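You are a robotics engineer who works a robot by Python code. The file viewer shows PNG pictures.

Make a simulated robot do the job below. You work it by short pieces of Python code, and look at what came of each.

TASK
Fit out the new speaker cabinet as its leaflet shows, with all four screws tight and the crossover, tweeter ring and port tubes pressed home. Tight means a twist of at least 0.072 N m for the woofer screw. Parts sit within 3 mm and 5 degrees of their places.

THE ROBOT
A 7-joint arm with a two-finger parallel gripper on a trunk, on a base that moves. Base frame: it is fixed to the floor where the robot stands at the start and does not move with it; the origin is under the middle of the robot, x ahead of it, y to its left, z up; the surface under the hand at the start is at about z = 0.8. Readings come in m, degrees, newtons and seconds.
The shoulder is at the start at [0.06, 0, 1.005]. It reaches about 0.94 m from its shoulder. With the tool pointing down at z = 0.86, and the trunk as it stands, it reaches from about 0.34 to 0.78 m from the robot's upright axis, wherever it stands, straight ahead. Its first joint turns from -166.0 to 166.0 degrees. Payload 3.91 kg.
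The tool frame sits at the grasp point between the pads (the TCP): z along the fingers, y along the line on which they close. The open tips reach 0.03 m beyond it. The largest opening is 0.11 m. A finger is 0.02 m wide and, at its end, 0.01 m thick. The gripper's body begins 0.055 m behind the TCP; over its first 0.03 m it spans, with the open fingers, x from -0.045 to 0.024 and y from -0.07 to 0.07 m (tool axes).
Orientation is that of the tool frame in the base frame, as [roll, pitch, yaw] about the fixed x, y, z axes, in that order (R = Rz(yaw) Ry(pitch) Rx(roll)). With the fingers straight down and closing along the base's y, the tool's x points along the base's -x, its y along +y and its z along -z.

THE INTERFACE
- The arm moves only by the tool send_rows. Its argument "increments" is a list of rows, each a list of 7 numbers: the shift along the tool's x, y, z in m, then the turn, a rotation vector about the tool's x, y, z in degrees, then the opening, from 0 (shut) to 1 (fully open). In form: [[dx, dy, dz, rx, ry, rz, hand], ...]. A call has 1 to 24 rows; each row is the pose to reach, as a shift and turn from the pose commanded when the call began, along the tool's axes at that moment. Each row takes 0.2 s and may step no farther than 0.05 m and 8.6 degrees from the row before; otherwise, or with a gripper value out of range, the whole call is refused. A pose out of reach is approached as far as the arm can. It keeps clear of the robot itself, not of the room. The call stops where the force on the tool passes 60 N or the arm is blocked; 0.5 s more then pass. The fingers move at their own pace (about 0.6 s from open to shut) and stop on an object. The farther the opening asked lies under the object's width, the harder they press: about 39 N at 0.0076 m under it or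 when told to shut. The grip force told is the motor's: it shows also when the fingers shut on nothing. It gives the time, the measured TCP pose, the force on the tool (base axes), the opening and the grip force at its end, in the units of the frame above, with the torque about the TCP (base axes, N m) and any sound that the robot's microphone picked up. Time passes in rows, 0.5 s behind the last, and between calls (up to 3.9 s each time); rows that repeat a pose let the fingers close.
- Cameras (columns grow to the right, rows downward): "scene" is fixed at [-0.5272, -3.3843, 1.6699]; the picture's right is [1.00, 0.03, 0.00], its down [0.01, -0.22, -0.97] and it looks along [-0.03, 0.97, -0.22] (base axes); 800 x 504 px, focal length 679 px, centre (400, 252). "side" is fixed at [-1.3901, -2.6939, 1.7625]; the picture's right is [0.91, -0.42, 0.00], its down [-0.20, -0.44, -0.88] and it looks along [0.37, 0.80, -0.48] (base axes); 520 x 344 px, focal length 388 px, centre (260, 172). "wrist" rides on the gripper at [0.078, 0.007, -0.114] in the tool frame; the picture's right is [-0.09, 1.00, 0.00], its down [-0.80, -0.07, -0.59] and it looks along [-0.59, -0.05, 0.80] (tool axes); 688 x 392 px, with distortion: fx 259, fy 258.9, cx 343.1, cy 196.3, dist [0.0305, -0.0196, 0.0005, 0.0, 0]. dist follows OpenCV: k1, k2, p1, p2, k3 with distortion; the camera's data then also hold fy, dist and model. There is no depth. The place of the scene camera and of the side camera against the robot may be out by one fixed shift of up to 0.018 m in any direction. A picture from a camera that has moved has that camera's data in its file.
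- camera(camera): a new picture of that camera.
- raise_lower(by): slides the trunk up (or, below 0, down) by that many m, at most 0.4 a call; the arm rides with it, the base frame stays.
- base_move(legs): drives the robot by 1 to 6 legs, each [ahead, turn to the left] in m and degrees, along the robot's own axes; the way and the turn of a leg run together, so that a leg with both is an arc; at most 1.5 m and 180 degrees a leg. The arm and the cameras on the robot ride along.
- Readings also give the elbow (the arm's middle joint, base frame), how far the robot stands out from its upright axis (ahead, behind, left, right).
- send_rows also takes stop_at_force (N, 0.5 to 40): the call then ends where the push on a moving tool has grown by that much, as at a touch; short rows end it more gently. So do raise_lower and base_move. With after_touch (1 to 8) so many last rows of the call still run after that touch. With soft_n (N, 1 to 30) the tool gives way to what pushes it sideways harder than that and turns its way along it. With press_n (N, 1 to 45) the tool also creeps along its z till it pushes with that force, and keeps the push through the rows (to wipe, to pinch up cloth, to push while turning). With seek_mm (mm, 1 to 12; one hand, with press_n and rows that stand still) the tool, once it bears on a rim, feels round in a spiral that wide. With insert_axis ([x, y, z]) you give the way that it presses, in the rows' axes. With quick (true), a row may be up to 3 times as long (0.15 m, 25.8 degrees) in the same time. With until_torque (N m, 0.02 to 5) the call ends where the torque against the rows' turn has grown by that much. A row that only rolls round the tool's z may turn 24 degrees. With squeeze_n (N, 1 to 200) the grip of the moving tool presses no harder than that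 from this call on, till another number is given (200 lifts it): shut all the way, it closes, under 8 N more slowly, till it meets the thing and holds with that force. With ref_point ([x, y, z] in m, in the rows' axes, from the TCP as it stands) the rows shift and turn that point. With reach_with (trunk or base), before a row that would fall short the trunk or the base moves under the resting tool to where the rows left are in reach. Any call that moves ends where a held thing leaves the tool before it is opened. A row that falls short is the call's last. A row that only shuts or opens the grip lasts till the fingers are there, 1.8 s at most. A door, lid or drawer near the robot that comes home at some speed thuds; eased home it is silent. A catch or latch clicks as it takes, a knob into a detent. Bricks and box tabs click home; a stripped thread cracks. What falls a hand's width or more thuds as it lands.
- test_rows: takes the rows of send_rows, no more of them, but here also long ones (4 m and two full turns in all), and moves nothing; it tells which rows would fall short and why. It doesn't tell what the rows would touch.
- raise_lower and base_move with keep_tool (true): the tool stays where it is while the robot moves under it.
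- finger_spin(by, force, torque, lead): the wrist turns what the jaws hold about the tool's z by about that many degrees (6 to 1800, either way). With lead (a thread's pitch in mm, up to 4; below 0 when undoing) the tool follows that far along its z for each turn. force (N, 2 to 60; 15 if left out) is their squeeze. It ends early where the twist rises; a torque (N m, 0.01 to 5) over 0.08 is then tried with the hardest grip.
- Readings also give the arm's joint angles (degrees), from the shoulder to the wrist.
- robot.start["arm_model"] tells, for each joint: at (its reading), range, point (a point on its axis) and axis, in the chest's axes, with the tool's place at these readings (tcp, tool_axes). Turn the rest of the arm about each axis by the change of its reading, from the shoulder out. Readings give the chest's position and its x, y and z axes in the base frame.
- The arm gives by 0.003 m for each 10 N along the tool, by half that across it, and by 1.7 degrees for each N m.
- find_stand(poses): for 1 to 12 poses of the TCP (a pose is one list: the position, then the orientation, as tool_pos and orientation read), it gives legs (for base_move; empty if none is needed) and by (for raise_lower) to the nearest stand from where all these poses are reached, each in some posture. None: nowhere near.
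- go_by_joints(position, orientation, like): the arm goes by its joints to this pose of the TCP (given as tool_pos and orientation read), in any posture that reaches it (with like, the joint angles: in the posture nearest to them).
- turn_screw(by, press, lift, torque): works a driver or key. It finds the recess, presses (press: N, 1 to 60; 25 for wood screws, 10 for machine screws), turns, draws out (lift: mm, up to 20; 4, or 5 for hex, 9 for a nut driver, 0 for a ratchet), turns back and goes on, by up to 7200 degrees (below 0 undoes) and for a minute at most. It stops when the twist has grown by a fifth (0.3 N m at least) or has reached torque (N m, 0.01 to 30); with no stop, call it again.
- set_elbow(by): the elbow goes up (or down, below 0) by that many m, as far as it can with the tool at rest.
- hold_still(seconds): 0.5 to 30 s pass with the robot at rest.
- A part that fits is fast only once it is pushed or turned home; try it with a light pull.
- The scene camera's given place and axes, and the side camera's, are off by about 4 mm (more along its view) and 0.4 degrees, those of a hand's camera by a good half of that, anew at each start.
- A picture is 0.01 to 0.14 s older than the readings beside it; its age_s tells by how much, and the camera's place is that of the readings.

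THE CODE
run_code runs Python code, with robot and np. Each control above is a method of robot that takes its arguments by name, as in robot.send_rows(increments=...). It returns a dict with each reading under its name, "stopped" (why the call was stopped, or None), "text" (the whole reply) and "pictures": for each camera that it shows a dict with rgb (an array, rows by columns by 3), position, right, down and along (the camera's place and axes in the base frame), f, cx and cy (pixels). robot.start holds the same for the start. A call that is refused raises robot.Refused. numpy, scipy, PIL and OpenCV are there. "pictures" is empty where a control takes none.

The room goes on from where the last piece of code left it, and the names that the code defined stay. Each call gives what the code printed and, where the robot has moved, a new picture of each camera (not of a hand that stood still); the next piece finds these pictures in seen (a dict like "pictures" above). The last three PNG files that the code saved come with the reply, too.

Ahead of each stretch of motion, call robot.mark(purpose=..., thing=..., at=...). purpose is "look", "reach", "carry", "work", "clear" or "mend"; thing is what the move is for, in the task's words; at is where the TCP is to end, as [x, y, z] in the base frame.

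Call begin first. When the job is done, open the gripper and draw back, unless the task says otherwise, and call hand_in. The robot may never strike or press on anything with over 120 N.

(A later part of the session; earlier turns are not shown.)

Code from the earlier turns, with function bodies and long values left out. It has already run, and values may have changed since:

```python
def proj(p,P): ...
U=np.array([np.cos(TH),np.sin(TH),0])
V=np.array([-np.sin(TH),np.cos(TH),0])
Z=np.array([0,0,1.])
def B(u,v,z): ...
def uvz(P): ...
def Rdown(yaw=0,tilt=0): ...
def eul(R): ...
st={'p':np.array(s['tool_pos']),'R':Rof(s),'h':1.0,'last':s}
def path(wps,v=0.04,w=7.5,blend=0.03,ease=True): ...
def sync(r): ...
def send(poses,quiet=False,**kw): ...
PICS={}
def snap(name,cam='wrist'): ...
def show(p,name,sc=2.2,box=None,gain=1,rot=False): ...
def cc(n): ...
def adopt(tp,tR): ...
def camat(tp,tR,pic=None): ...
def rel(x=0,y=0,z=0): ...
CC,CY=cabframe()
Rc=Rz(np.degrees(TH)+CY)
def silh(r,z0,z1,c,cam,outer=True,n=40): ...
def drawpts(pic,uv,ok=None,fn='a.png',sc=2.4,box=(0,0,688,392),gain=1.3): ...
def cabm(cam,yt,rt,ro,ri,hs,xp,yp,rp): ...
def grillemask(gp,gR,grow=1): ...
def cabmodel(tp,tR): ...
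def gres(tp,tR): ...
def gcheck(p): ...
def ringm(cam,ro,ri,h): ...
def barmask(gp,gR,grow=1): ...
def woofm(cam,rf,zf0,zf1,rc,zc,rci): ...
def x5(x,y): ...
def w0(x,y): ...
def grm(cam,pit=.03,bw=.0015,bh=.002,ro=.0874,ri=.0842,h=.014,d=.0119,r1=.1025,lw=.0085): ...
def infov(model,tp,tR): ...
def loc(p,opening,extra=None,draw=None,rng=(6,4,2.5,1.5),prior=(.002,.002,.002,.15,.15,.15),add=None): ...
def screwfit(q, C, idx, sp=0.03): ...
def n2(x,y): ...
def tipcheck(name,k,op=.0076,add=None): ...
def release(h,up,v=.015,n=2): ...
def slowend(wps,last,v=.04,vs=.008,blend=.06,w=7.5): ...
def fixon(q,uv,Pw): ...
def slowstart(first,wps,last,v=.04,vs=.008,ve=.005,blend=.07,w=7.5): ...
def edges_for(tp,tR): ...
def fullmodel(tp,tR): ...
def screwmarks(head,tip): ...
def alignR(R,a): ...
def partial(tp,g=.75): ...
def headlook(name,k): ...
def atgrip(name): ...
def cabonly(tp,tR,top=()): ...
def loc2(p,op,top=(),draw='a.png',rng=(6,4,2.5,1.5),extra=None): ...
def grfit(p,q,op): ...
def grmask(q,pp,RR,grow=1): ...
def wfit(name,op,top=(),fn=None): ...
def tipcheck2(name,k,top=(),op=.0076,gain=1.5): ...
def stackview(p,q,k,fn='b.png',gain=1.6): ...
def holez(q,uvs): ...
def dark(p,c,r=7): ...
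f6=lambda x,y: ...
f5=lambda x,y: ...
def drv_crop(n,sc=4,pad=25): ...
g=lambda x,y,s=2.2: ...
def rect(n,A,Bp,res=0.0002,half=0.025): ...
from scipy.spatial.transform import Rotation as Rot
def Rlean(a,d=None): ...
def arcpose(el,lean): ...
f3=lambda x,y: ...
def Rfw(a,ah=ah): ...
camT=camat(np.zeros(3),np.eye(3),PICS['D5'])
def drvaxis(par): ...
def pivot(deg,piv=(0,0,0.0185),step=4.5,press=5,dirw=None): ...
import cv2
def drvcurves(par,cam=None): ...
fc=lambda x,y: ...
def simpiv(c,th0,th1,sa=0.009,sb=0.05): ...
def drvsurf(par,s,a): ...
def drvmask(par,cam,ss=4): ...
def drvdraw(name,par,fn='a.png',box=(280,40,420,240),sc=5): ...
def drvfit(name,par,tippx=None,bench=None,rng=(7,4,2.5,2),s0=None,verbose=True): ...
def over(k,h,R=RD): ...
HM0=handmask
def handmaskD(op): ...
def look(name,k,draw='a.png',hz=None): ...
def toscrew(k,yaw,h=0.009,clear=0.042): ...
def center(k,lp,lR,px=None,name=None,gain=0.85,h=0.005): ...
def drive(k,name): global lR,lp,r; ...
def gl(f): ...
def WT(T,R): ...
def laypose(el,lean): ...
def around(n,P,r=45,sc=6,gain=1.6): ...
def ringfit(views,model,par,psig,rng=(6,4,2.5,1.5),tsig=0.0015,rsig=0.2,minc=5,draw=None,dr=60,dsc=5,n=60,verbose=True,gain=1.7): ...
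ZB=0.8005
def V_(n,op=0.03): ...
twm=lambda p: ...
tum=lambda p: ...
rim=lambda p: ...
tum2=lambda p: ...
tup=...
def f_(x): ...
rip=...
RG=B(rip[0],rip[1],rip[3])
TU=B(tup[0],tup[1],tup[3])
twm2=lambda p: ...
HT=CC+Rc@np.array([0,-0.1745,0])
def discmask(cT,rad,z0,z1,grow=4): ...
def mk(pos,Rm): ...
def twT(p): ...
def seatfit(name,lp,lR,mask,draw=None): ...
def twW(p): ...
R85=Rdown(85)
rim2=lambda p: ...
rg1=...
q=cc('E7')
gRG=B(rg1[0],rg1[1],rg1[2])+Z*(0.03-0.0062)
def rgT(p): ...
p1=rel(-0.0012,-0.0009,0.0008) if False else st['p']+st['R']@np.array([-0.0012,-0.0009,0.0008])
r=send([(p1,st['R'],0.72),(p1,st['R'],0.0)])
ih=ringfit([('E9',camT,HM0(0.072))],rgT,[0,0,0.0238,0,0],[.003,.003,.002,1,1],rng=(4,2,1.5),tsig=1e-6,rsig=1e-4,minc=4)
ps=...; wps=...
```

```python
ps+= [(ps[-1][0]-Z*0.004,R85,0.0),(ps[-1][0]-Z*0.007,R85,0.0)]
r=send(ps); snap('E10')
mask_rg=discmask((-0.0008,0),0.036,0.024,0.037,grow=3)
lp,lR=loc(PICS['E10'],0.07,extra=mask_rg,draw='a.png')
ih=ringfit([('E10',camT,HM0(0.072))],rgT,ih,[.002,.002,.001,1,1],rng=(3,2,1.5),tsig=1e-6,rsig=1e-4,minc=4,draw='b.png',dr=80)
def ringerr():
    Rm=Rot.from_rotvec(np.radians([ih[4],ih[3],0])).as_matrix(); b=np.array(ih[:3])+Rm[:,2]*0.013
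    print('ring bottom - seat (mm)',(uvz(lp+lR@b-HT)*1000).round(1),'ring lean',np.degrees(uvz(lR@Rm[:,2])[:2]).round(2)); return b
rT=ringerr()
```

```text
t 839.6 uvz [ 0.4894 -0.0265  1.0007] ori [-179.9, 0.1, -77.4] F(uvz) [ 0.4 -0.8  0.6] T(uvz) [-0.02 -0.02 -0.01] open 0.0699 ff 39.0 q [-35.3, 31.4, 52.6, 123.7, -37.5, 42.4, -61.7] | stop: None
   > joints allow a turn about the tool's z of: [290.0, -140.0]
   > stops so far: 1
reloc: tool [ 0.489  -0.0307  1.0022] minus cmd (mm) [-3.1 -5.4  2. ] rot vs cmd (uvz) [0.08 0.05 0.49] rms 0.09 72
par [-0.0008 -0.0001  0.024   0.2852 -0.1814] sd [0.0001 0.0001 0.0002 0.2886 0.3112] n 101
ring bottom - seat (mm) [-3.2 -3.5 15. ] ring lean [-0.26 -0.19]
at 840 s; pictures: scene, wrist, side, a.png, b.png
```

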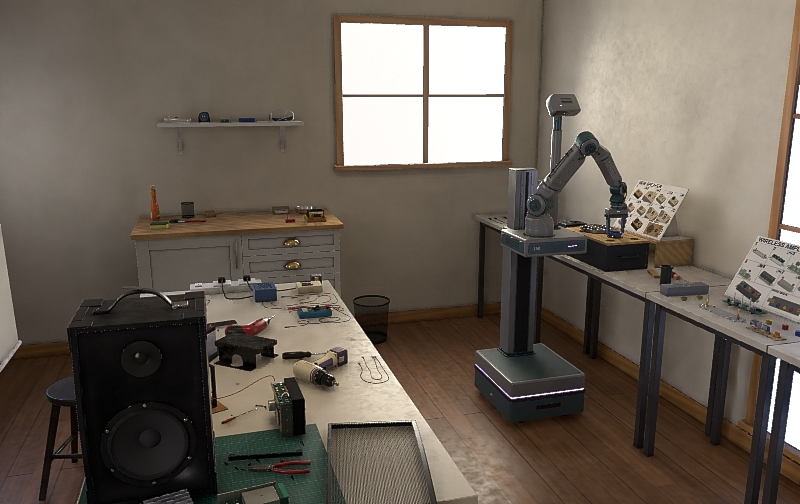

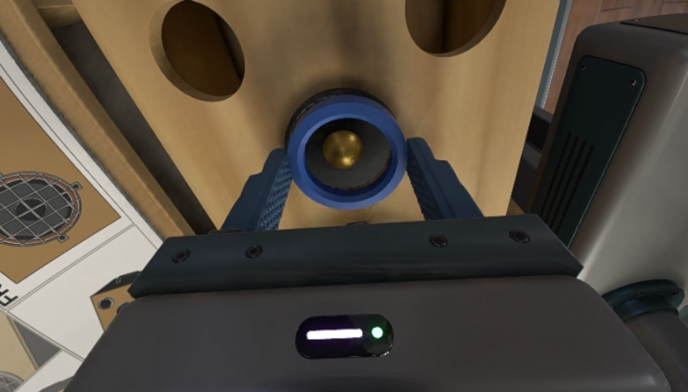

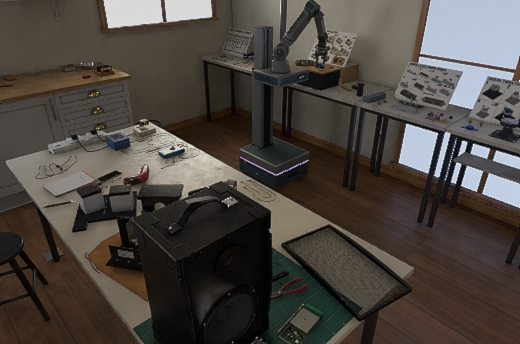

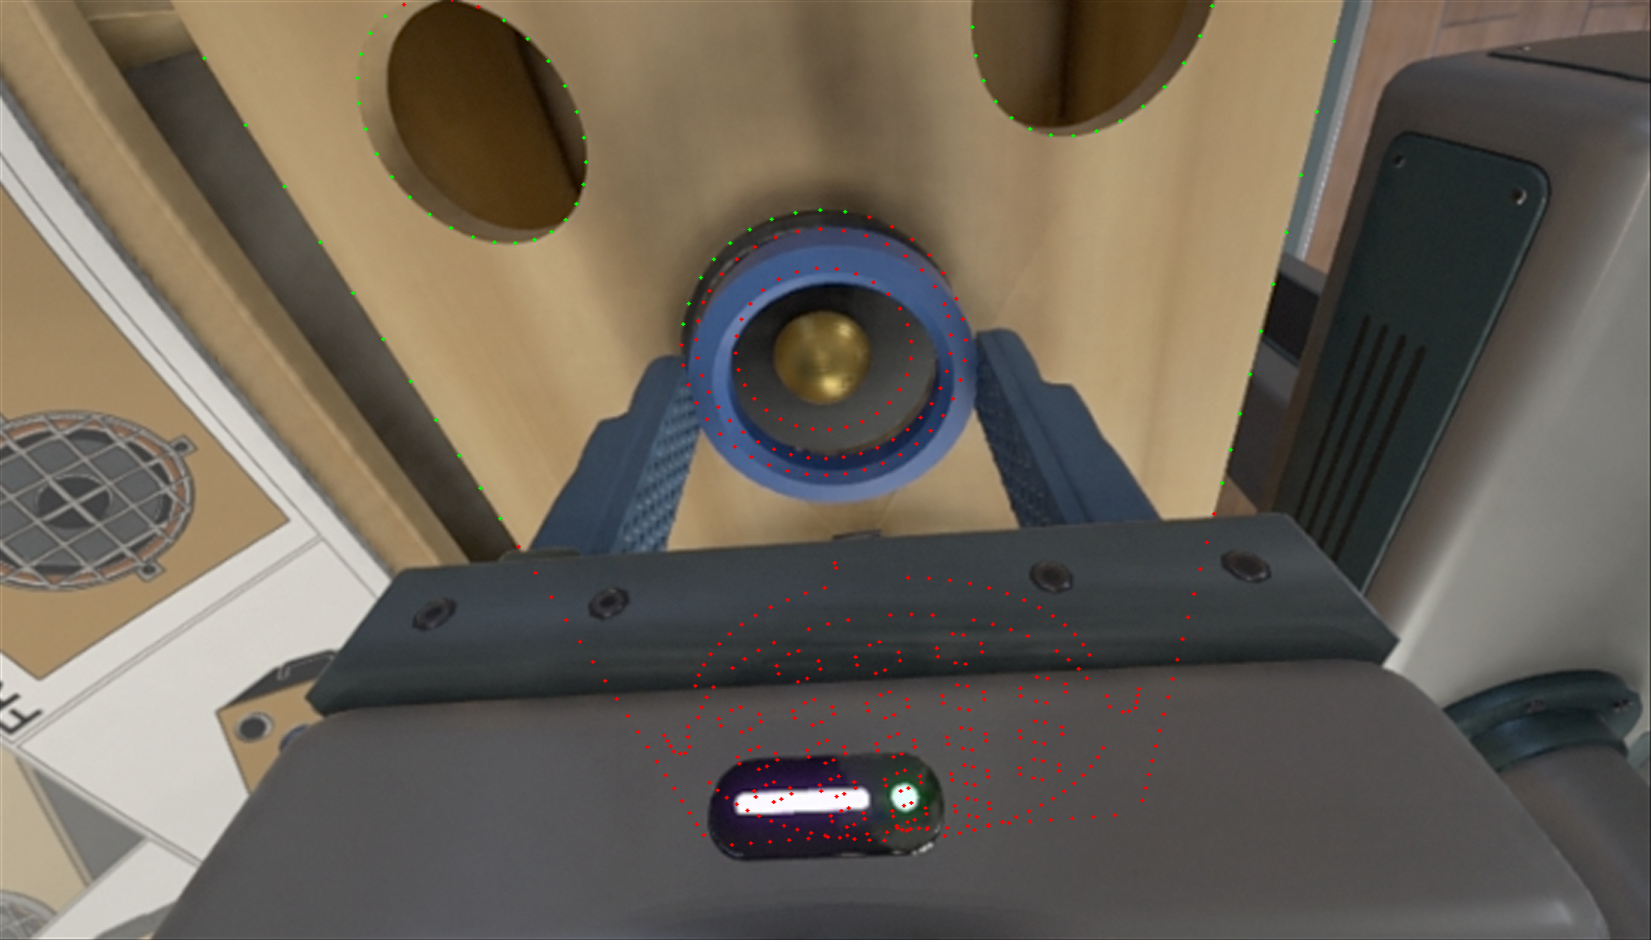

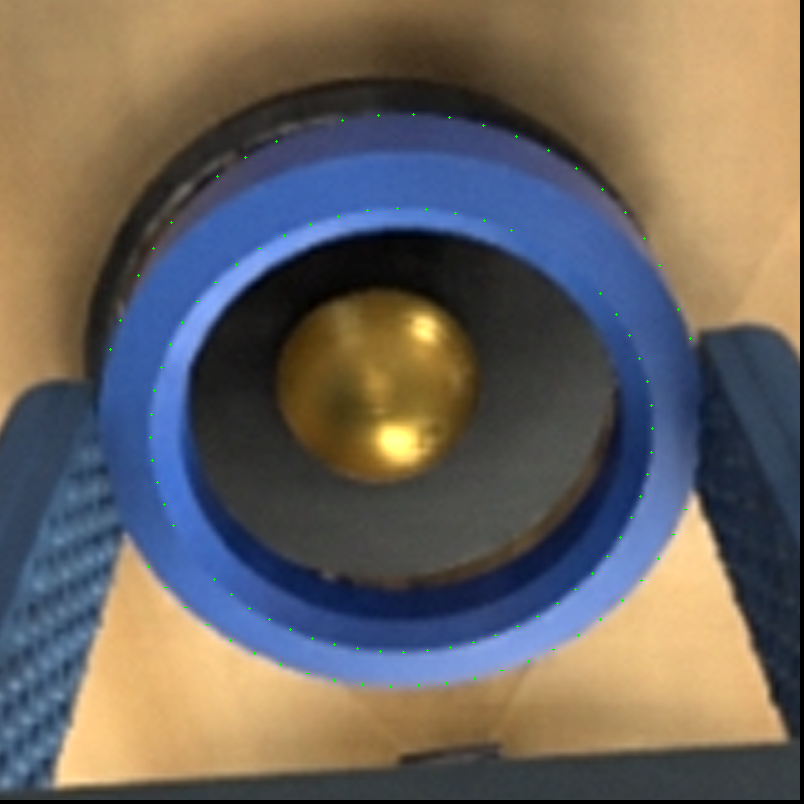

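```python
adopt(lp,lR); st['h']=0.0
e=HT+Z*0.0072-(lp+lR@rT); e[:2]*=0.88
r=send(path([(lp+e,lR,0.0)],v=0.003))
def rlook(name):
    global lp,lR,ih,rT
    snap(name); lp,lR=loc(PICS[name],0.07,extra=mask_rg,draw=None)
    ih=ringfit([(name,camT,HM0(0.072))],rgT,ih,[.002,.002,.001,1,1],rng=(3,2,1.5),tsig=1e-6,rsig=1e-4,minc=4)
    rT=ringerr()
    q=camat(lp,lR,PICS[name]); mm=np.maximum(discmask(ih[:2],0.036,ih[2],ih[2]+0.013,grow=1),HM0(0.072))
    mod=lambda p:[(HT+p[0]*U+p[1]*V,0.040,-80,80)]
    so=ringfit([(name,q,mm)],mod,[0,0],[.002,.002],rng=(2,1.5),tsig=1e-6,rsig=1e-4,n=160,draw='a.png',dr=80)
    return so
so_=rlook('E11')
```

```text
t 840.6 uvz [ 0.4926 -0.0226  0.9932] ori [180.0, 0.2, -77.4] F(uvz) [-0.1 -0.5  0.4] T(uvz) [-0.01 -0.02 -0.01] open 0.0699 ff 39.2 q [-37.1, 32.5, 51.4, 123.5, -38.7, 41.7, -60.1] | stop: None
   > joints allow a turn about the tool's z of: [290.0, -140.0]
   > stops so far: 1
reloc: tool [ 0.4925 -0.0261  0.994 ] minus cmd (mm) [ 0.7  1.5 -0.4] rot vs cmd (uvz) [ 0.05  0.05 -0.01] rms 0.09 74
par [-0.0008 -0.      0.024   0.2691 -0.07  ] sd [0.0001 0.0001 0.0002 0.3005 0.3116] n 100
ring bottom - seat (mm) [0.2 1.1 6.8] ring lean [-0.2  -0.13]
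par [ 0.     -0.0001] sd [0.0001 0.    ] n 70
at 841 s; pictures: scene, wrist, side, a.png
```

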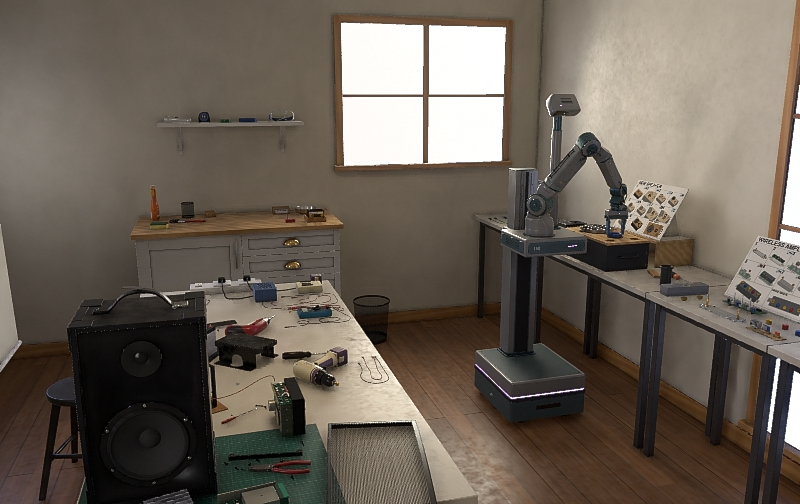

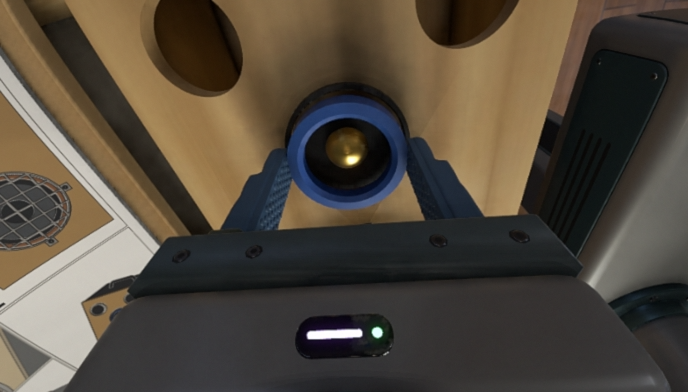

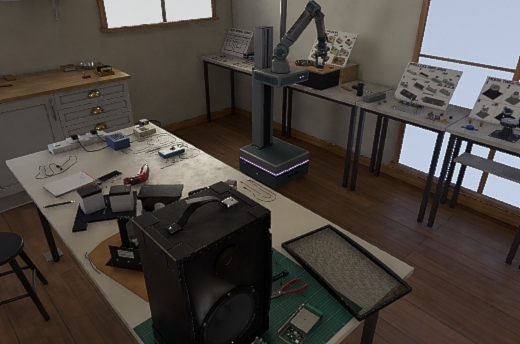

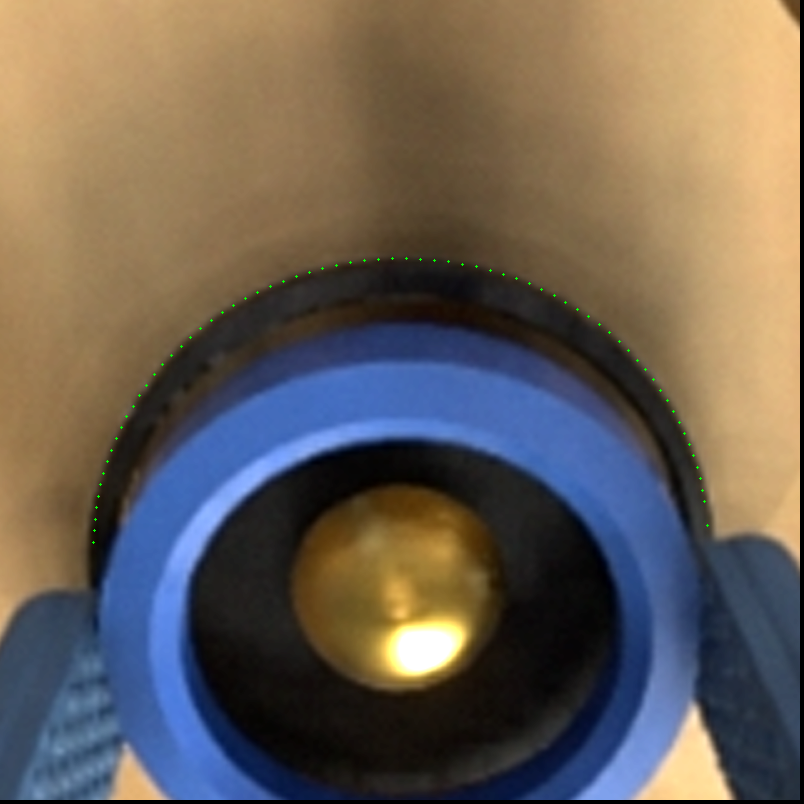

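```python
adopt(lp,lR); st['h']=0.0
c0=lp-0.0002*U-0.0012*V
ps=[(c0,lR,0.0)]+[(c0-Z*dz,lR,0.0) for dz in (0.001,0.003,0.005,0.007,0.009)]
robot.mark(purpose='work',thing='tweeter ring',at=[float(x) for x in c0-Z*0.0068])
r=send(ps,stop_at_force=5.0); print(r['text'].split('stops so far')[-1])
so_=rlook('E12')
```

```text
t 842.5 uvz [ 0.4922 -0.0241  0.9865] ori [-179.9, 0.2, -77.4] F(uvz) [-0.7  1.6 -1.4] T(uvz) [ 0.01 -0.03  0.01] open 0.0699 ff 39.1 q [-37.5, 33.1, 50.6, 123.7, -39.5, 41.0, -59.7] | stop: stopped in row 6: the force on the tool changed by as much as was asked; the commanded pose now lies on the row's line, as far along as the tool got
   > joints allow a turn about the tool's z of: [290.0, -140.0]
   > heard: snap
   > stops so far: 1
   > stopped in row 6: the force on the tool changed by as much as was asked; the commanded pose now lies on the row's line, as far along as the tool got
: 1
stopped in row 6: the force on the tool changed by as much as was asked; the commanded pose now lies on the row's line, as far along as the tool got
reloc: tool [ 0.4922 -0.0274  0.9881] minus cmd (mm) [-0.1 -3.4  1.6] rot vs cmd (uvz) [-0.09  0.14  0.21] rms 0.12 74
par [-0.001  -0.0001  0.0243  0.0801 -0.0993] sd [0.0001 0.0001 0.0002 0.2975 0.315 ] n 103
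ring bottom - seat (mm) [0.  0.  0.6] ring lean [-0.13  0.03]
par [ 0.     -0.0001] sd [0.0001 0.    ] n 67
at 843 s; pictures: scene, wrist, side, a.png
```

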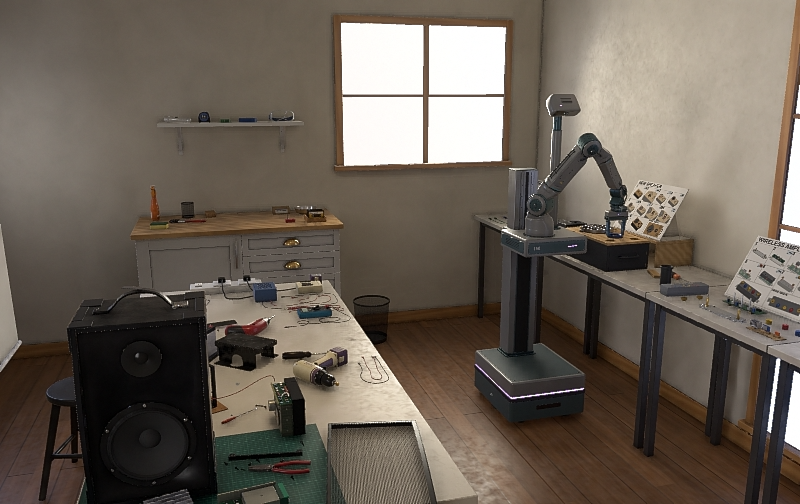

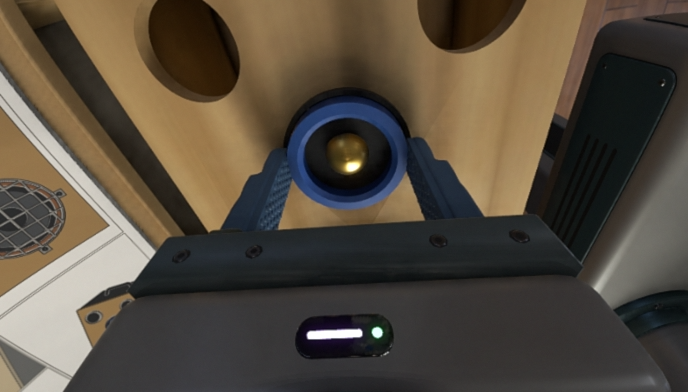

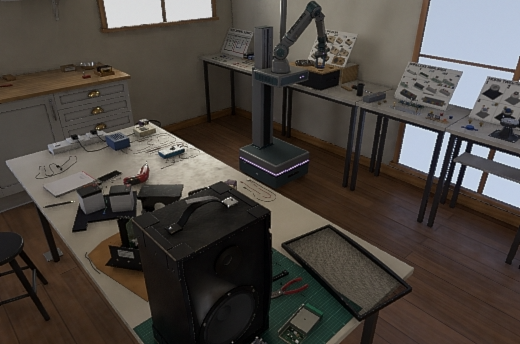

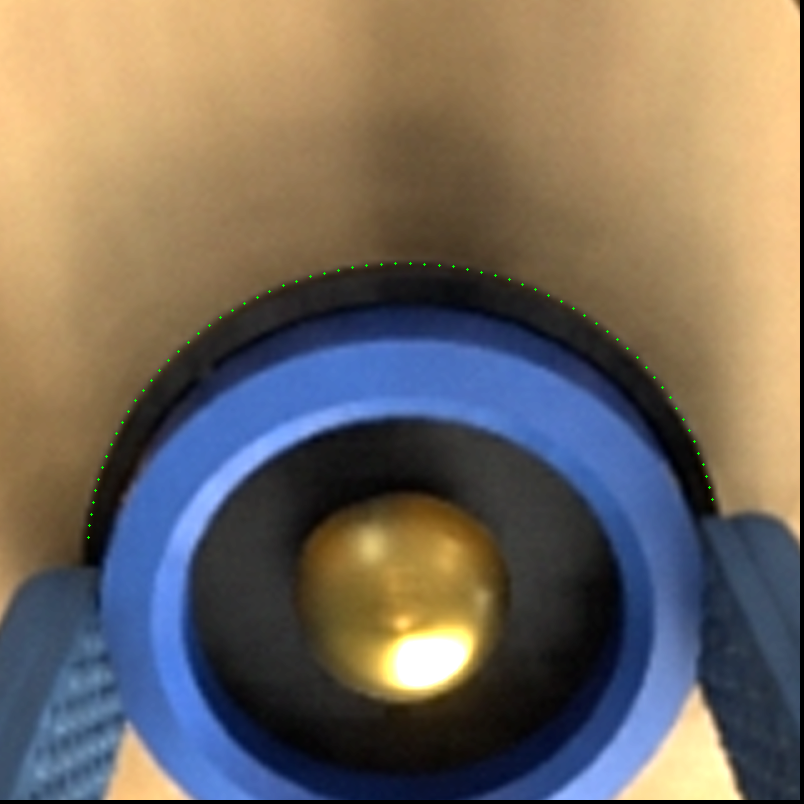

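```python
c0=st['p'].copy(); R_=st['R'].copy()
r=send([(c0-Z*dz,R_,0.0) for dz in (0.002,0.0045,0.0065)]); z1=r['tool_pos'][2]
r=send([(c0-Z*dz,R_,0.0) for dz in (0.003,0.0,-0.0018)]); z2=r['tool_pos'][2]
print(z1,z2); so_=rlook('E13')
```

```text
t 843.3 uvz [ 0.4922 -0.0241  0.9865] ori [-180.0, 0.2, -77.3] F(uvz) [-1.4 -0.6 18.2] T(uvz) [0.05 0.13 0.01] open 0.0699 ff 38.6 q [-37.8, 33.3, 50.4, 123.5, -39.7, 41.1, -59.5] | stop: None
   > joints allow a turn about the tool's z of: [290.0, -140.0]
   > stops so far: 1
t 844.0 uvz [ 0.4922 -0.0241  0.9865] ori [-180.0, 0.2, -77.3] F(uvz) [-1.4  0.6 -3.6] T(uvz) [ 0.02 -0.04  0.02] open 0.0699 ff 39.3 q [-37.5, 33.0, 50.6, 123.7, -39.5, 41.1, -59.7] | stop: None
   > joints allow a turn about the tool's z of: [290.0, -140.0]
   > stops so far: 1
0.9865 0.9865
reloc: tool [ 0.4922 -0.0274  0.9881] minus cmd (mm) [-0.  -3.4 -0.2] rot vs cmd (uvz) [-0.11  0.17  0.22] rms 0.11 74
par [-0.001  -0.0001  0.0244 -0.0142 -0.1568] sd [0.0001 0.0001 0.0002 0.2925 0.3147] n 103
ring bottom - seat (mm) [0.  0.1 0.5] ring lean [-0.21  0.1 ]
par [ 0.     -0.0001] sd [0.0001 0.    ] n 67
at 844 s; pictures: scene, wrist, side, a.png
```

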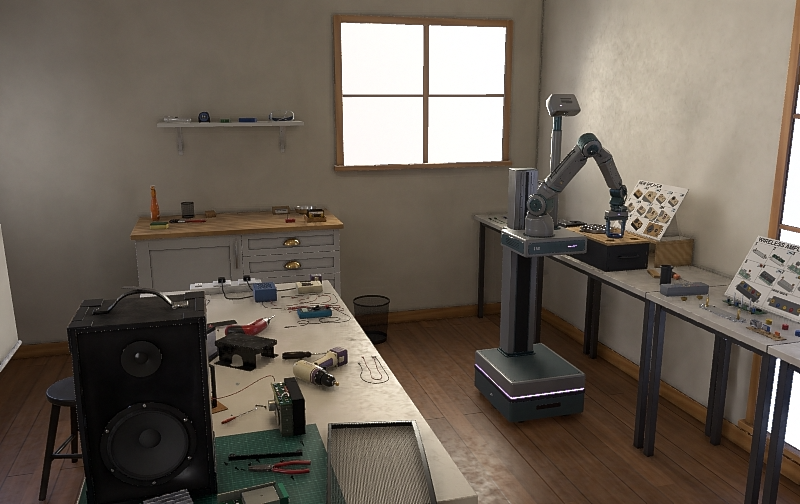

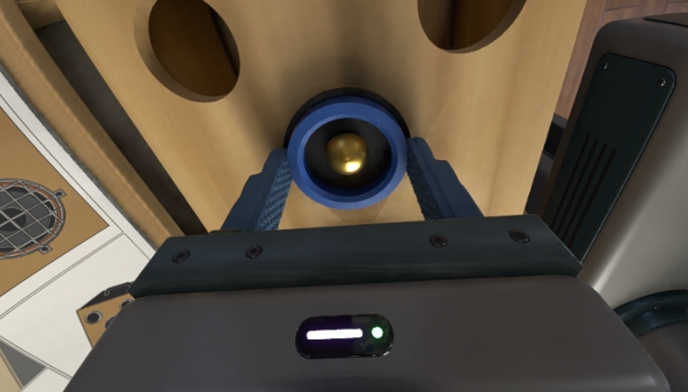

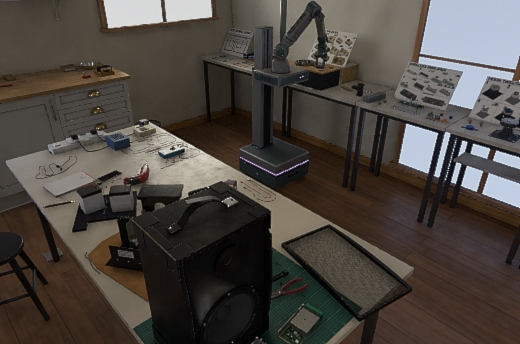

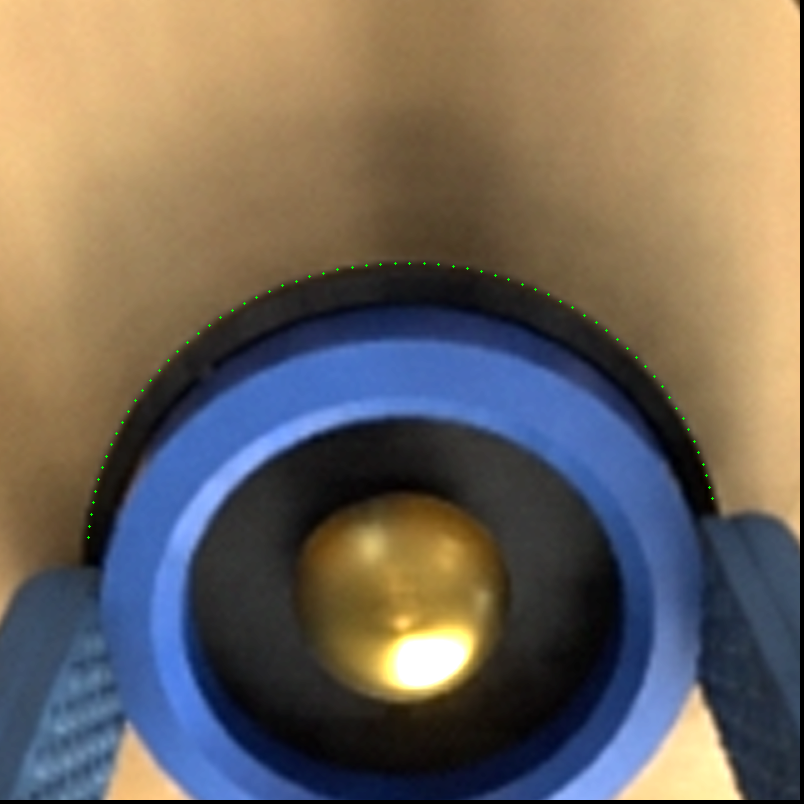

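```python
robot.mark(purpose='clear',thing='tweeter ring',at=[float(x) for x in c0+Z*0.04])
r=send([(c0,R_,0.0),(c0,R_,0.72),(c0+Z*0.004,R_,0.76),(c0+Z*0.018,R_,0.76),(c0+Z*0.04-0.008*V,R_,0.76)])
snap('E14'); sync(r); st['h']=0.76
gTU=TU+Z*(0.03-0.0065)
robot.mark(purpose='reach',thing='port tube',at=[float(x) for x in gTU])
ps=slowend([(B(0.497,-0.2,1.035),R85,0.76),(gTU+Z*0.075+0.02*V,R85,0.72),(gTU+Z*0.05,R85,0.72)],(gTU+Z*0.03,R85,0.72),v=0.04,vs=0.008,blend=0.05)
print(len(ps)); r=send(ps)
snap('E15'); show(PICS['E14'],'b.png',sc=5,box=(250,40,450,200),gain=1.4)
tum3=lambda p:[(B(p[0],p[1],p[2]),0.0249,0,360),(B(p[0],p[1],ZB),0.0251,-70,70),(B(p[0],p[1],p[2]-0.0009),0.0299,100,260)]
tu1=ringfit([V_('E15',0.079)],tum3,[tup[0],tup[1],tup[3]],[.01,.01,.003],draw='a.png',dr=80,rng=(5,3,1.5),tsig=1e-6,rsig=1e-4,minc=3,gain=2.4)
```

```text
t 845.5 uvz [ 0.491  -0.0308  1.0284] ori [-180.0, 0.2, -77.3] F(uvz) [0.2 0.4 0. ] T(uvz) [0.01 0.02 0.  ] open 0.0836 ff 0.1 q [-32.1, 29.1, 55.9, 122.2, -33.8, 45.8, -65.4] | stop: None
   > joints allow a turn about the tool's z of: [280.0, -130.0]
   > stops so far: 1
15
t 849.1 uvz [ 0.5026 -0.4467  0.9435] ori [-179.7, 0.4, -78.1] F(uvz) [ 0.2  0.  -0.3] T(uvz) [ 0.01  0.02 -0.01] open 0.0787 ff 0.1 q [-17.2, 62.8, 42.8, 69.3, -42.1, 63.3, -111.7] | stop: None
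   > joints allow a turn about the tool's z of: [330.0, -70.0]
   > stops so far: 1
par [ 0.5034 -0.4427  0.8928] sd [0.0001 0.0001 0.0002] n 108
at 849 s; pictures: scene, wrist, side, b.png, a.png
```

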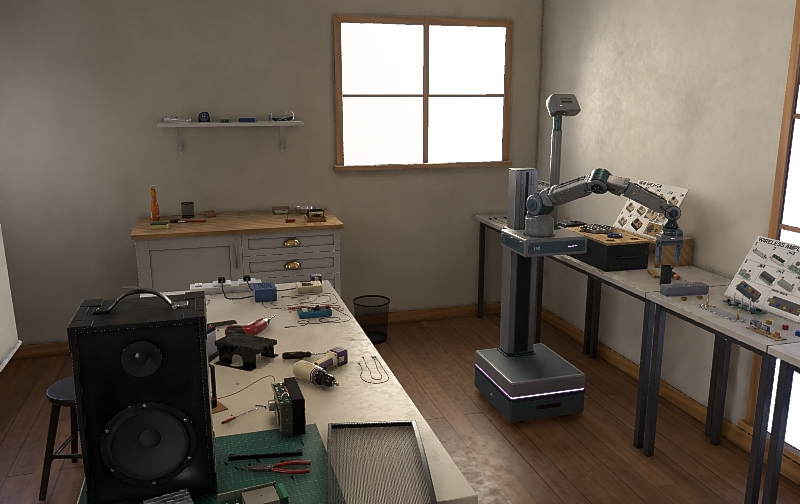

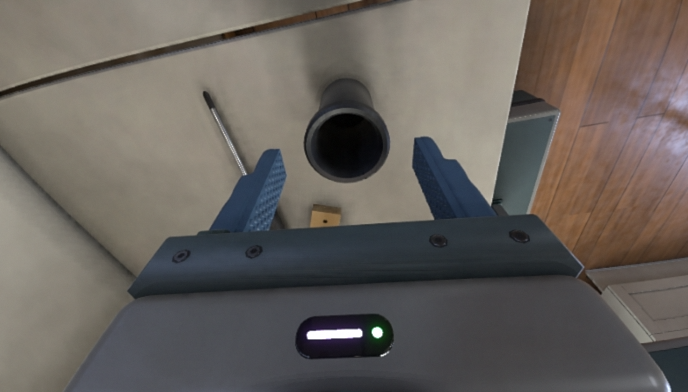

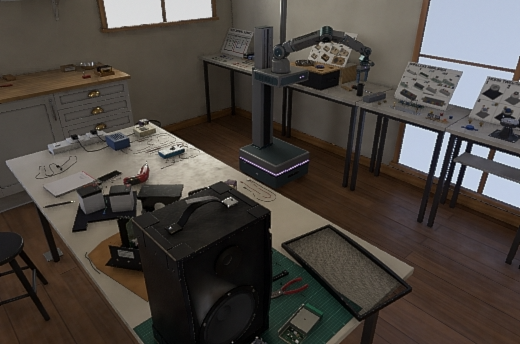

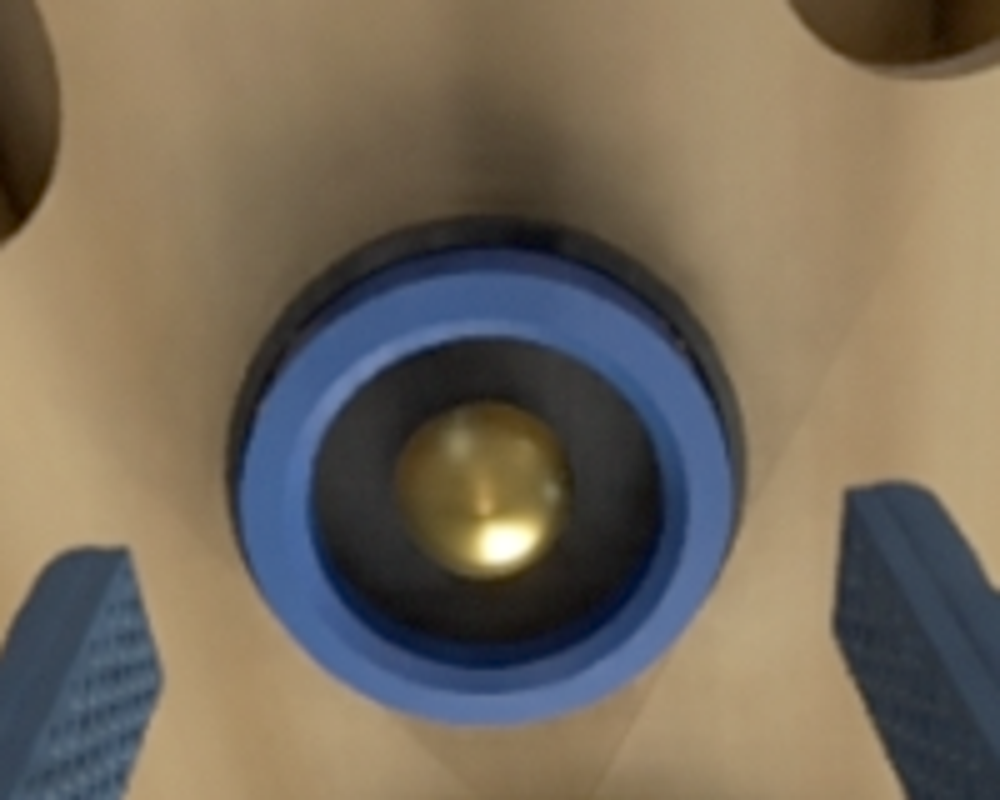

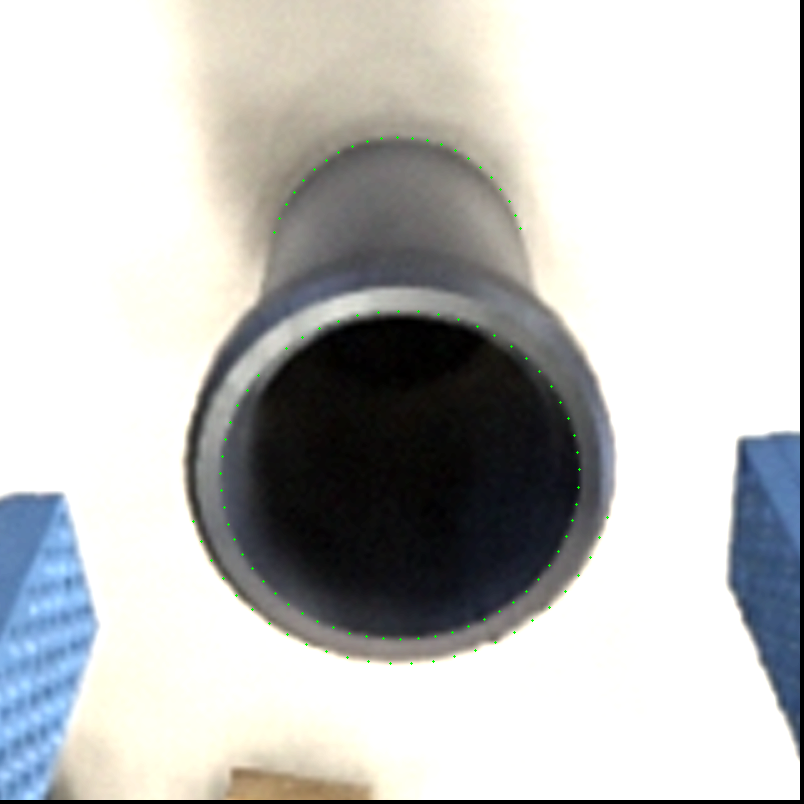

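```python
q=cc('E15'); adopt(q['tp'],q['tR']); st['h']=0.72
gTU=B(tu1[0],tu1[1],tu1[2])+Z*(0.03-0.0066)
e=gTU-st['p']; e[:2]*=0.85
r=send(path([(st['p']+e,R85,0.635)],v=0.009))
def tuT(p):
    Rm=Rot.from_rotvec(np.radians([p[4],p[3],0])).as_matrix(); c=np.array(p[:3])
    return [(c,0.0249,0,360,Rm),(c+Rm[:,2]*0.0918,0.0251,-70,70,Rm),(c+Rm[:,2]*0.0009,0.0299,100,260,Rm)]
snap('E16')
ih=ringfit([('E16',camT,HM0(0.07))],tuT,[0,0,0.0234,0,0],[.003,.003,.002,0.7,0.7],dr=80,dsc=5,draw='a.png',rng=(4,2,1.5),tsig=1e-6,rsig=1e-4,minc=3,gain=2.2)
```

```text
t 850.5 uvz [ 0.5028 -0.4441  0.9145] ori [-179.9, 0.0, -78.0] F(uvz) [ 0.1 -0.1  0. ] T(uvz) [-0.03  0.01  0.04] open 0.07 ff 0.1 q [-17.4, 65.2, 42.7, 70.2, -44.9, 60.9, -109.7] | stop: None
   > joints allow a turn about the tool's z of: [330.0, -70.0]
   > stops so far: 1
par [-0.0012  0.0008  0.0217 -0.0128  0.0711] sd [0.0001 0.0001 0.0002 0.0946 0.1128] n 107
at 850 s; pictures: scene, wrist, side, a.png
```

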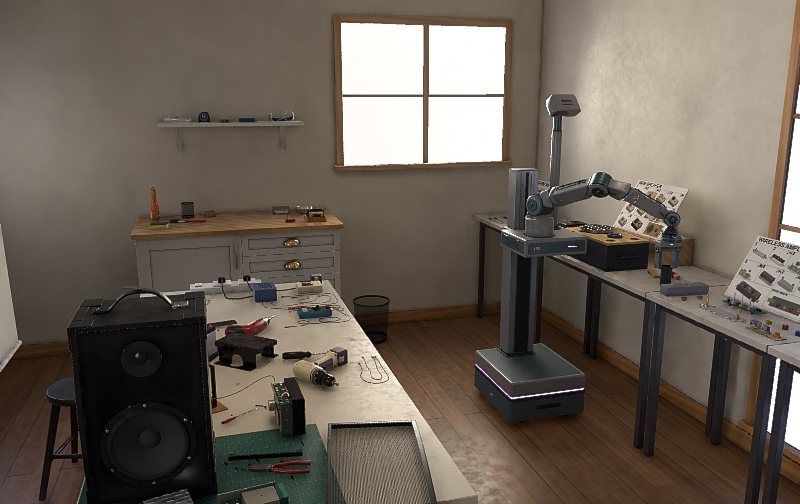

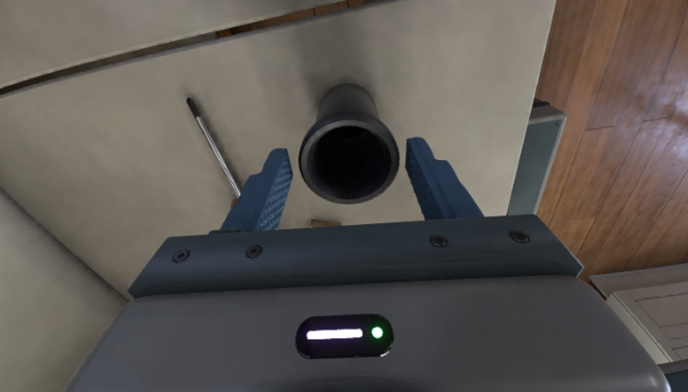

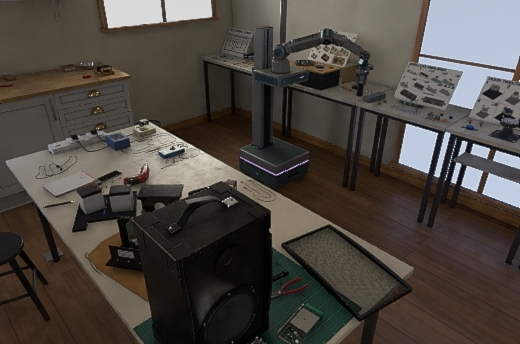

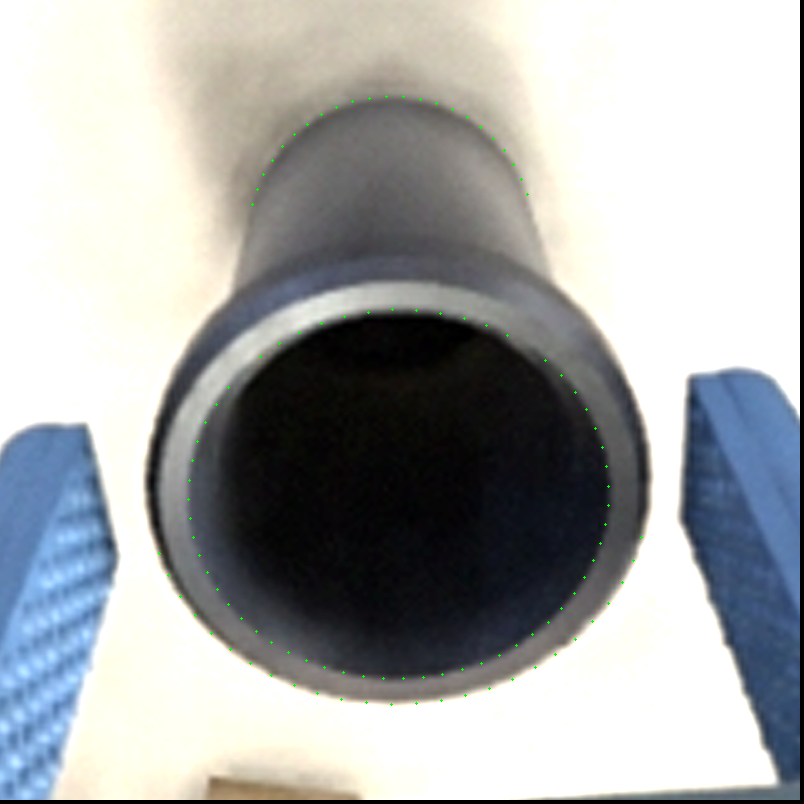

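```python
p1=st['p']+st['R']@np.array([-0.001,0.0007,-0.0019])
r=send([(p1,st['R'],0.60),(p1,st['R'],0.0)])
snap('E17')
ih=ringfit([('E17',camT,HM0(0.06))],tuT,[0,0,0.0234,0,0],[.003,.003,.002,1.5,1.5],dr=80,dsc=5,draw='a.png',rng=(4,2,1.5),tsig=1e-6,rsig=1e-4,minc=3,gain=2.2)
HPF=CC+Rc@np.array([0.0702,-0.2447,0]); HPN=CC+Rc@np.array([-0.0702,-0.2447,0]); print(uvz(HPF),uvz(HPN))
```

```text
t 851.8 uvz [ 0.502  -0.4419  0.916 ] ori [180.0, -0.2, -77.6] F(uvz) [-0.7  0.2  0.1] T(uvz) [ 0.01 -0.01 -0.02] open 0.0576 ff 39.3 q [-17.2, 64.7, 42.8, 70.8, -44.8, 60.9, -110.0] | stop: None
   > joints allow a turn about the tool's z of: [330.0, -70.0]
   > stops so far: 1
par [ 0.0004 -0.      0.0242 -0.0389 -0.023 ] sd [0.0002 0.0001 0.0002 0.1013 0.1106] n 103
[ 0.5631 -0.0959  0.9502] [ 0.4227 -0.0973  0.9502]
at 852 s; pictures: scene, wrist, side, a.png
```

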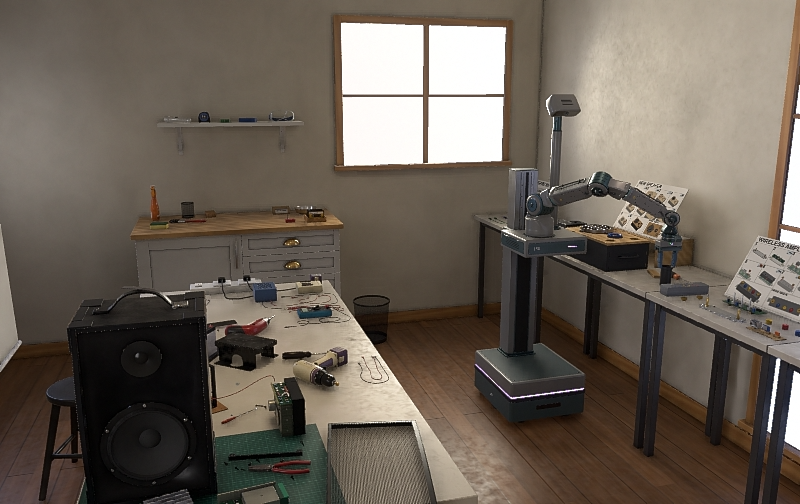

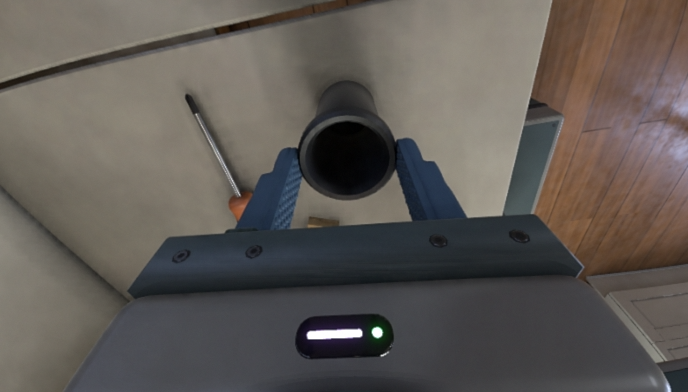

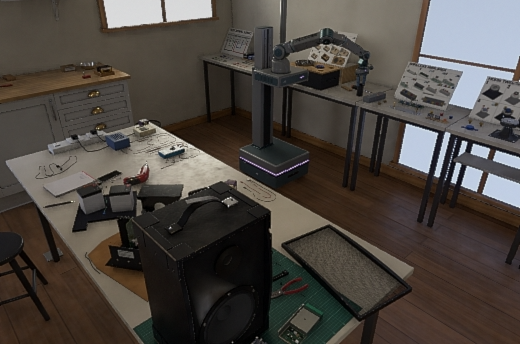

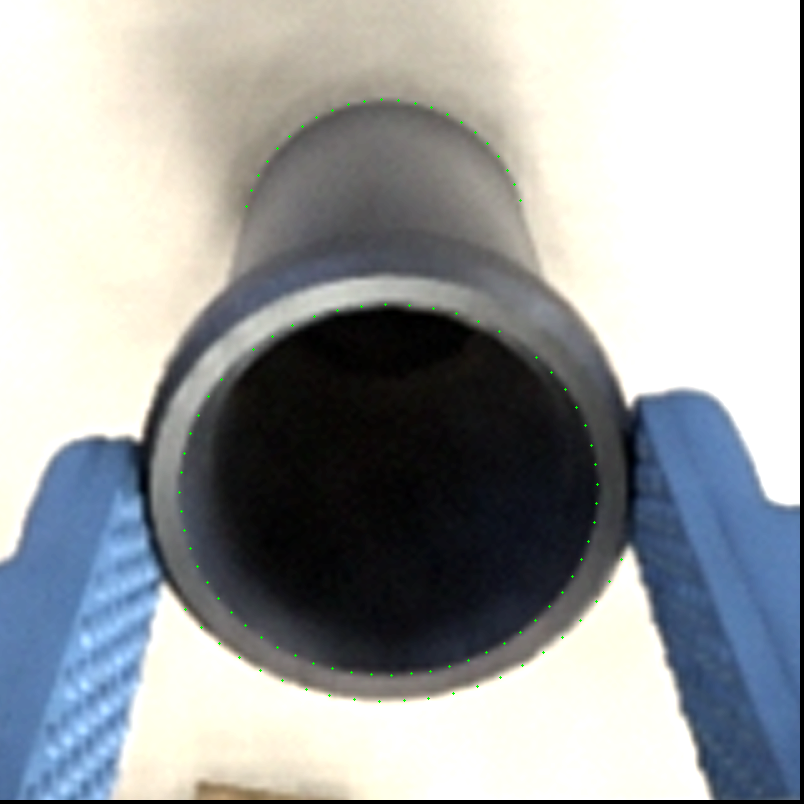

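```python
sync(r); st['h']=0.0
bT=np.array([ih[0],ih[1],ih[2]+0.0918])
pre=HPF+Z*0.010-R85@bT+0.004*V-Z*0.0015
robot.mark(purpose='carry',thing='port tube',at=[float(x) for x in HPF+Z*0.033])
wps=[(B(0.507,-0.42,1.03),R85,0.0),(B(0.54,-0.25,1.105),R85,0.0),(pre+Z*0.028-0.022*V,R85,0.0),(pre+Z*0.011,R85,0.0)]
ps=slowstart((st['p']+Z*0.012,st['R'],0.0),wps,(pre,R85,0.0),v=0.034,vs=0.008,ve=0.004,blend=0.055)
print(len(ps)); print(np.array([uvz(p_+R_@bT) for p_,R_,h_ in ps]).round(3))
r=send(ps)
def tubemask(ih,grow=3):
    Rm=Rot.from_rotvec(np.radians([ih[4],ih[3],0])).as_matrix(); c=np.array(ih[:3]); a=np.linspace(0,2*np.pi,60); e=np.stack([np.cos(a),np.sin(a),0*a],1)
    m=np.zeros((392,688),np.uint8)
    for rr,z0,z1 in((0.030,0,0.0085),(0.0251,0,0.0918)):
        P_=np.vstack([c+(rr*e+[0,0,z])@Rm.T for z in(z0,z1)]); cv2.fillConvexPoly(m,cv2.convexHull(proj(camT,P_).round().astype(np.int32)),1)
    return cv2.dilate(m,np.ones((2*grow+1,2*grow+1),np.uint8))
snap('E18'); lp,lR=loc(PICS['E18'],0.058,extra=np.maximum(tubemask(ih),0),draw='a.png')
```

```text
20
[[ 0.502 -0.443  0.806]
 [ 0.502 -0.443  0.812]
 [ 0.503 -0.439  0.828]
 [ 0.504 -0.432  0.86 ]
 [ 0.506 -0.422  0.889]
 [ 0.51  -0.405  0.913]
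 [ 0.515 -0.381  0.931]
 [ 0.52  -0.352  0.944]
 [ 0.526 -0.322  0.957]
 [ 0.532 -0.293  0.97 ]
 [ 0.537 -0.263  0.98 ]
 [ 0.543 -0.232  0.986]
 [ 0.549 -0.2    0.988]
 [ 0.554 -0.167  0.988]
 [ 0.561 -0.126  0.985]
 [ 0.563 -0.104  0.979]
 [ 0.563 -0.092  0.97 ]
 [ 0.563 -0.092  0.966]
 [ 0.563 -0.092  0.962]
 [ 0.563 -0.092  0.959]]
t 856.1 uvz [ 0.565  -0.0922  1.0772] ori [180.0, 0.2, -77.7] F(uvz) [ 0.6  0.5 -0.1] T(uvz) [-0.01  0.06 -0.03] open 0.0576 ff 38.4 q [-33.3, 35.0, 54.4, 102.5, -32.4, 59.7, -74.6] | stop: None
   > joints allow a turn about the tool's z of: [300.0, -120.0]
   > stops so far: 1
reloc: tool [ 0.5658 -0.0953  1.077 ] minus cmd (mm) [ 2.6 -3.8  2.3] rot vs cmd (uvz) [0.25 0.07 0.18] rms 0.19 113
at 856 s; pictures: scene, wrist, side, a.png
```

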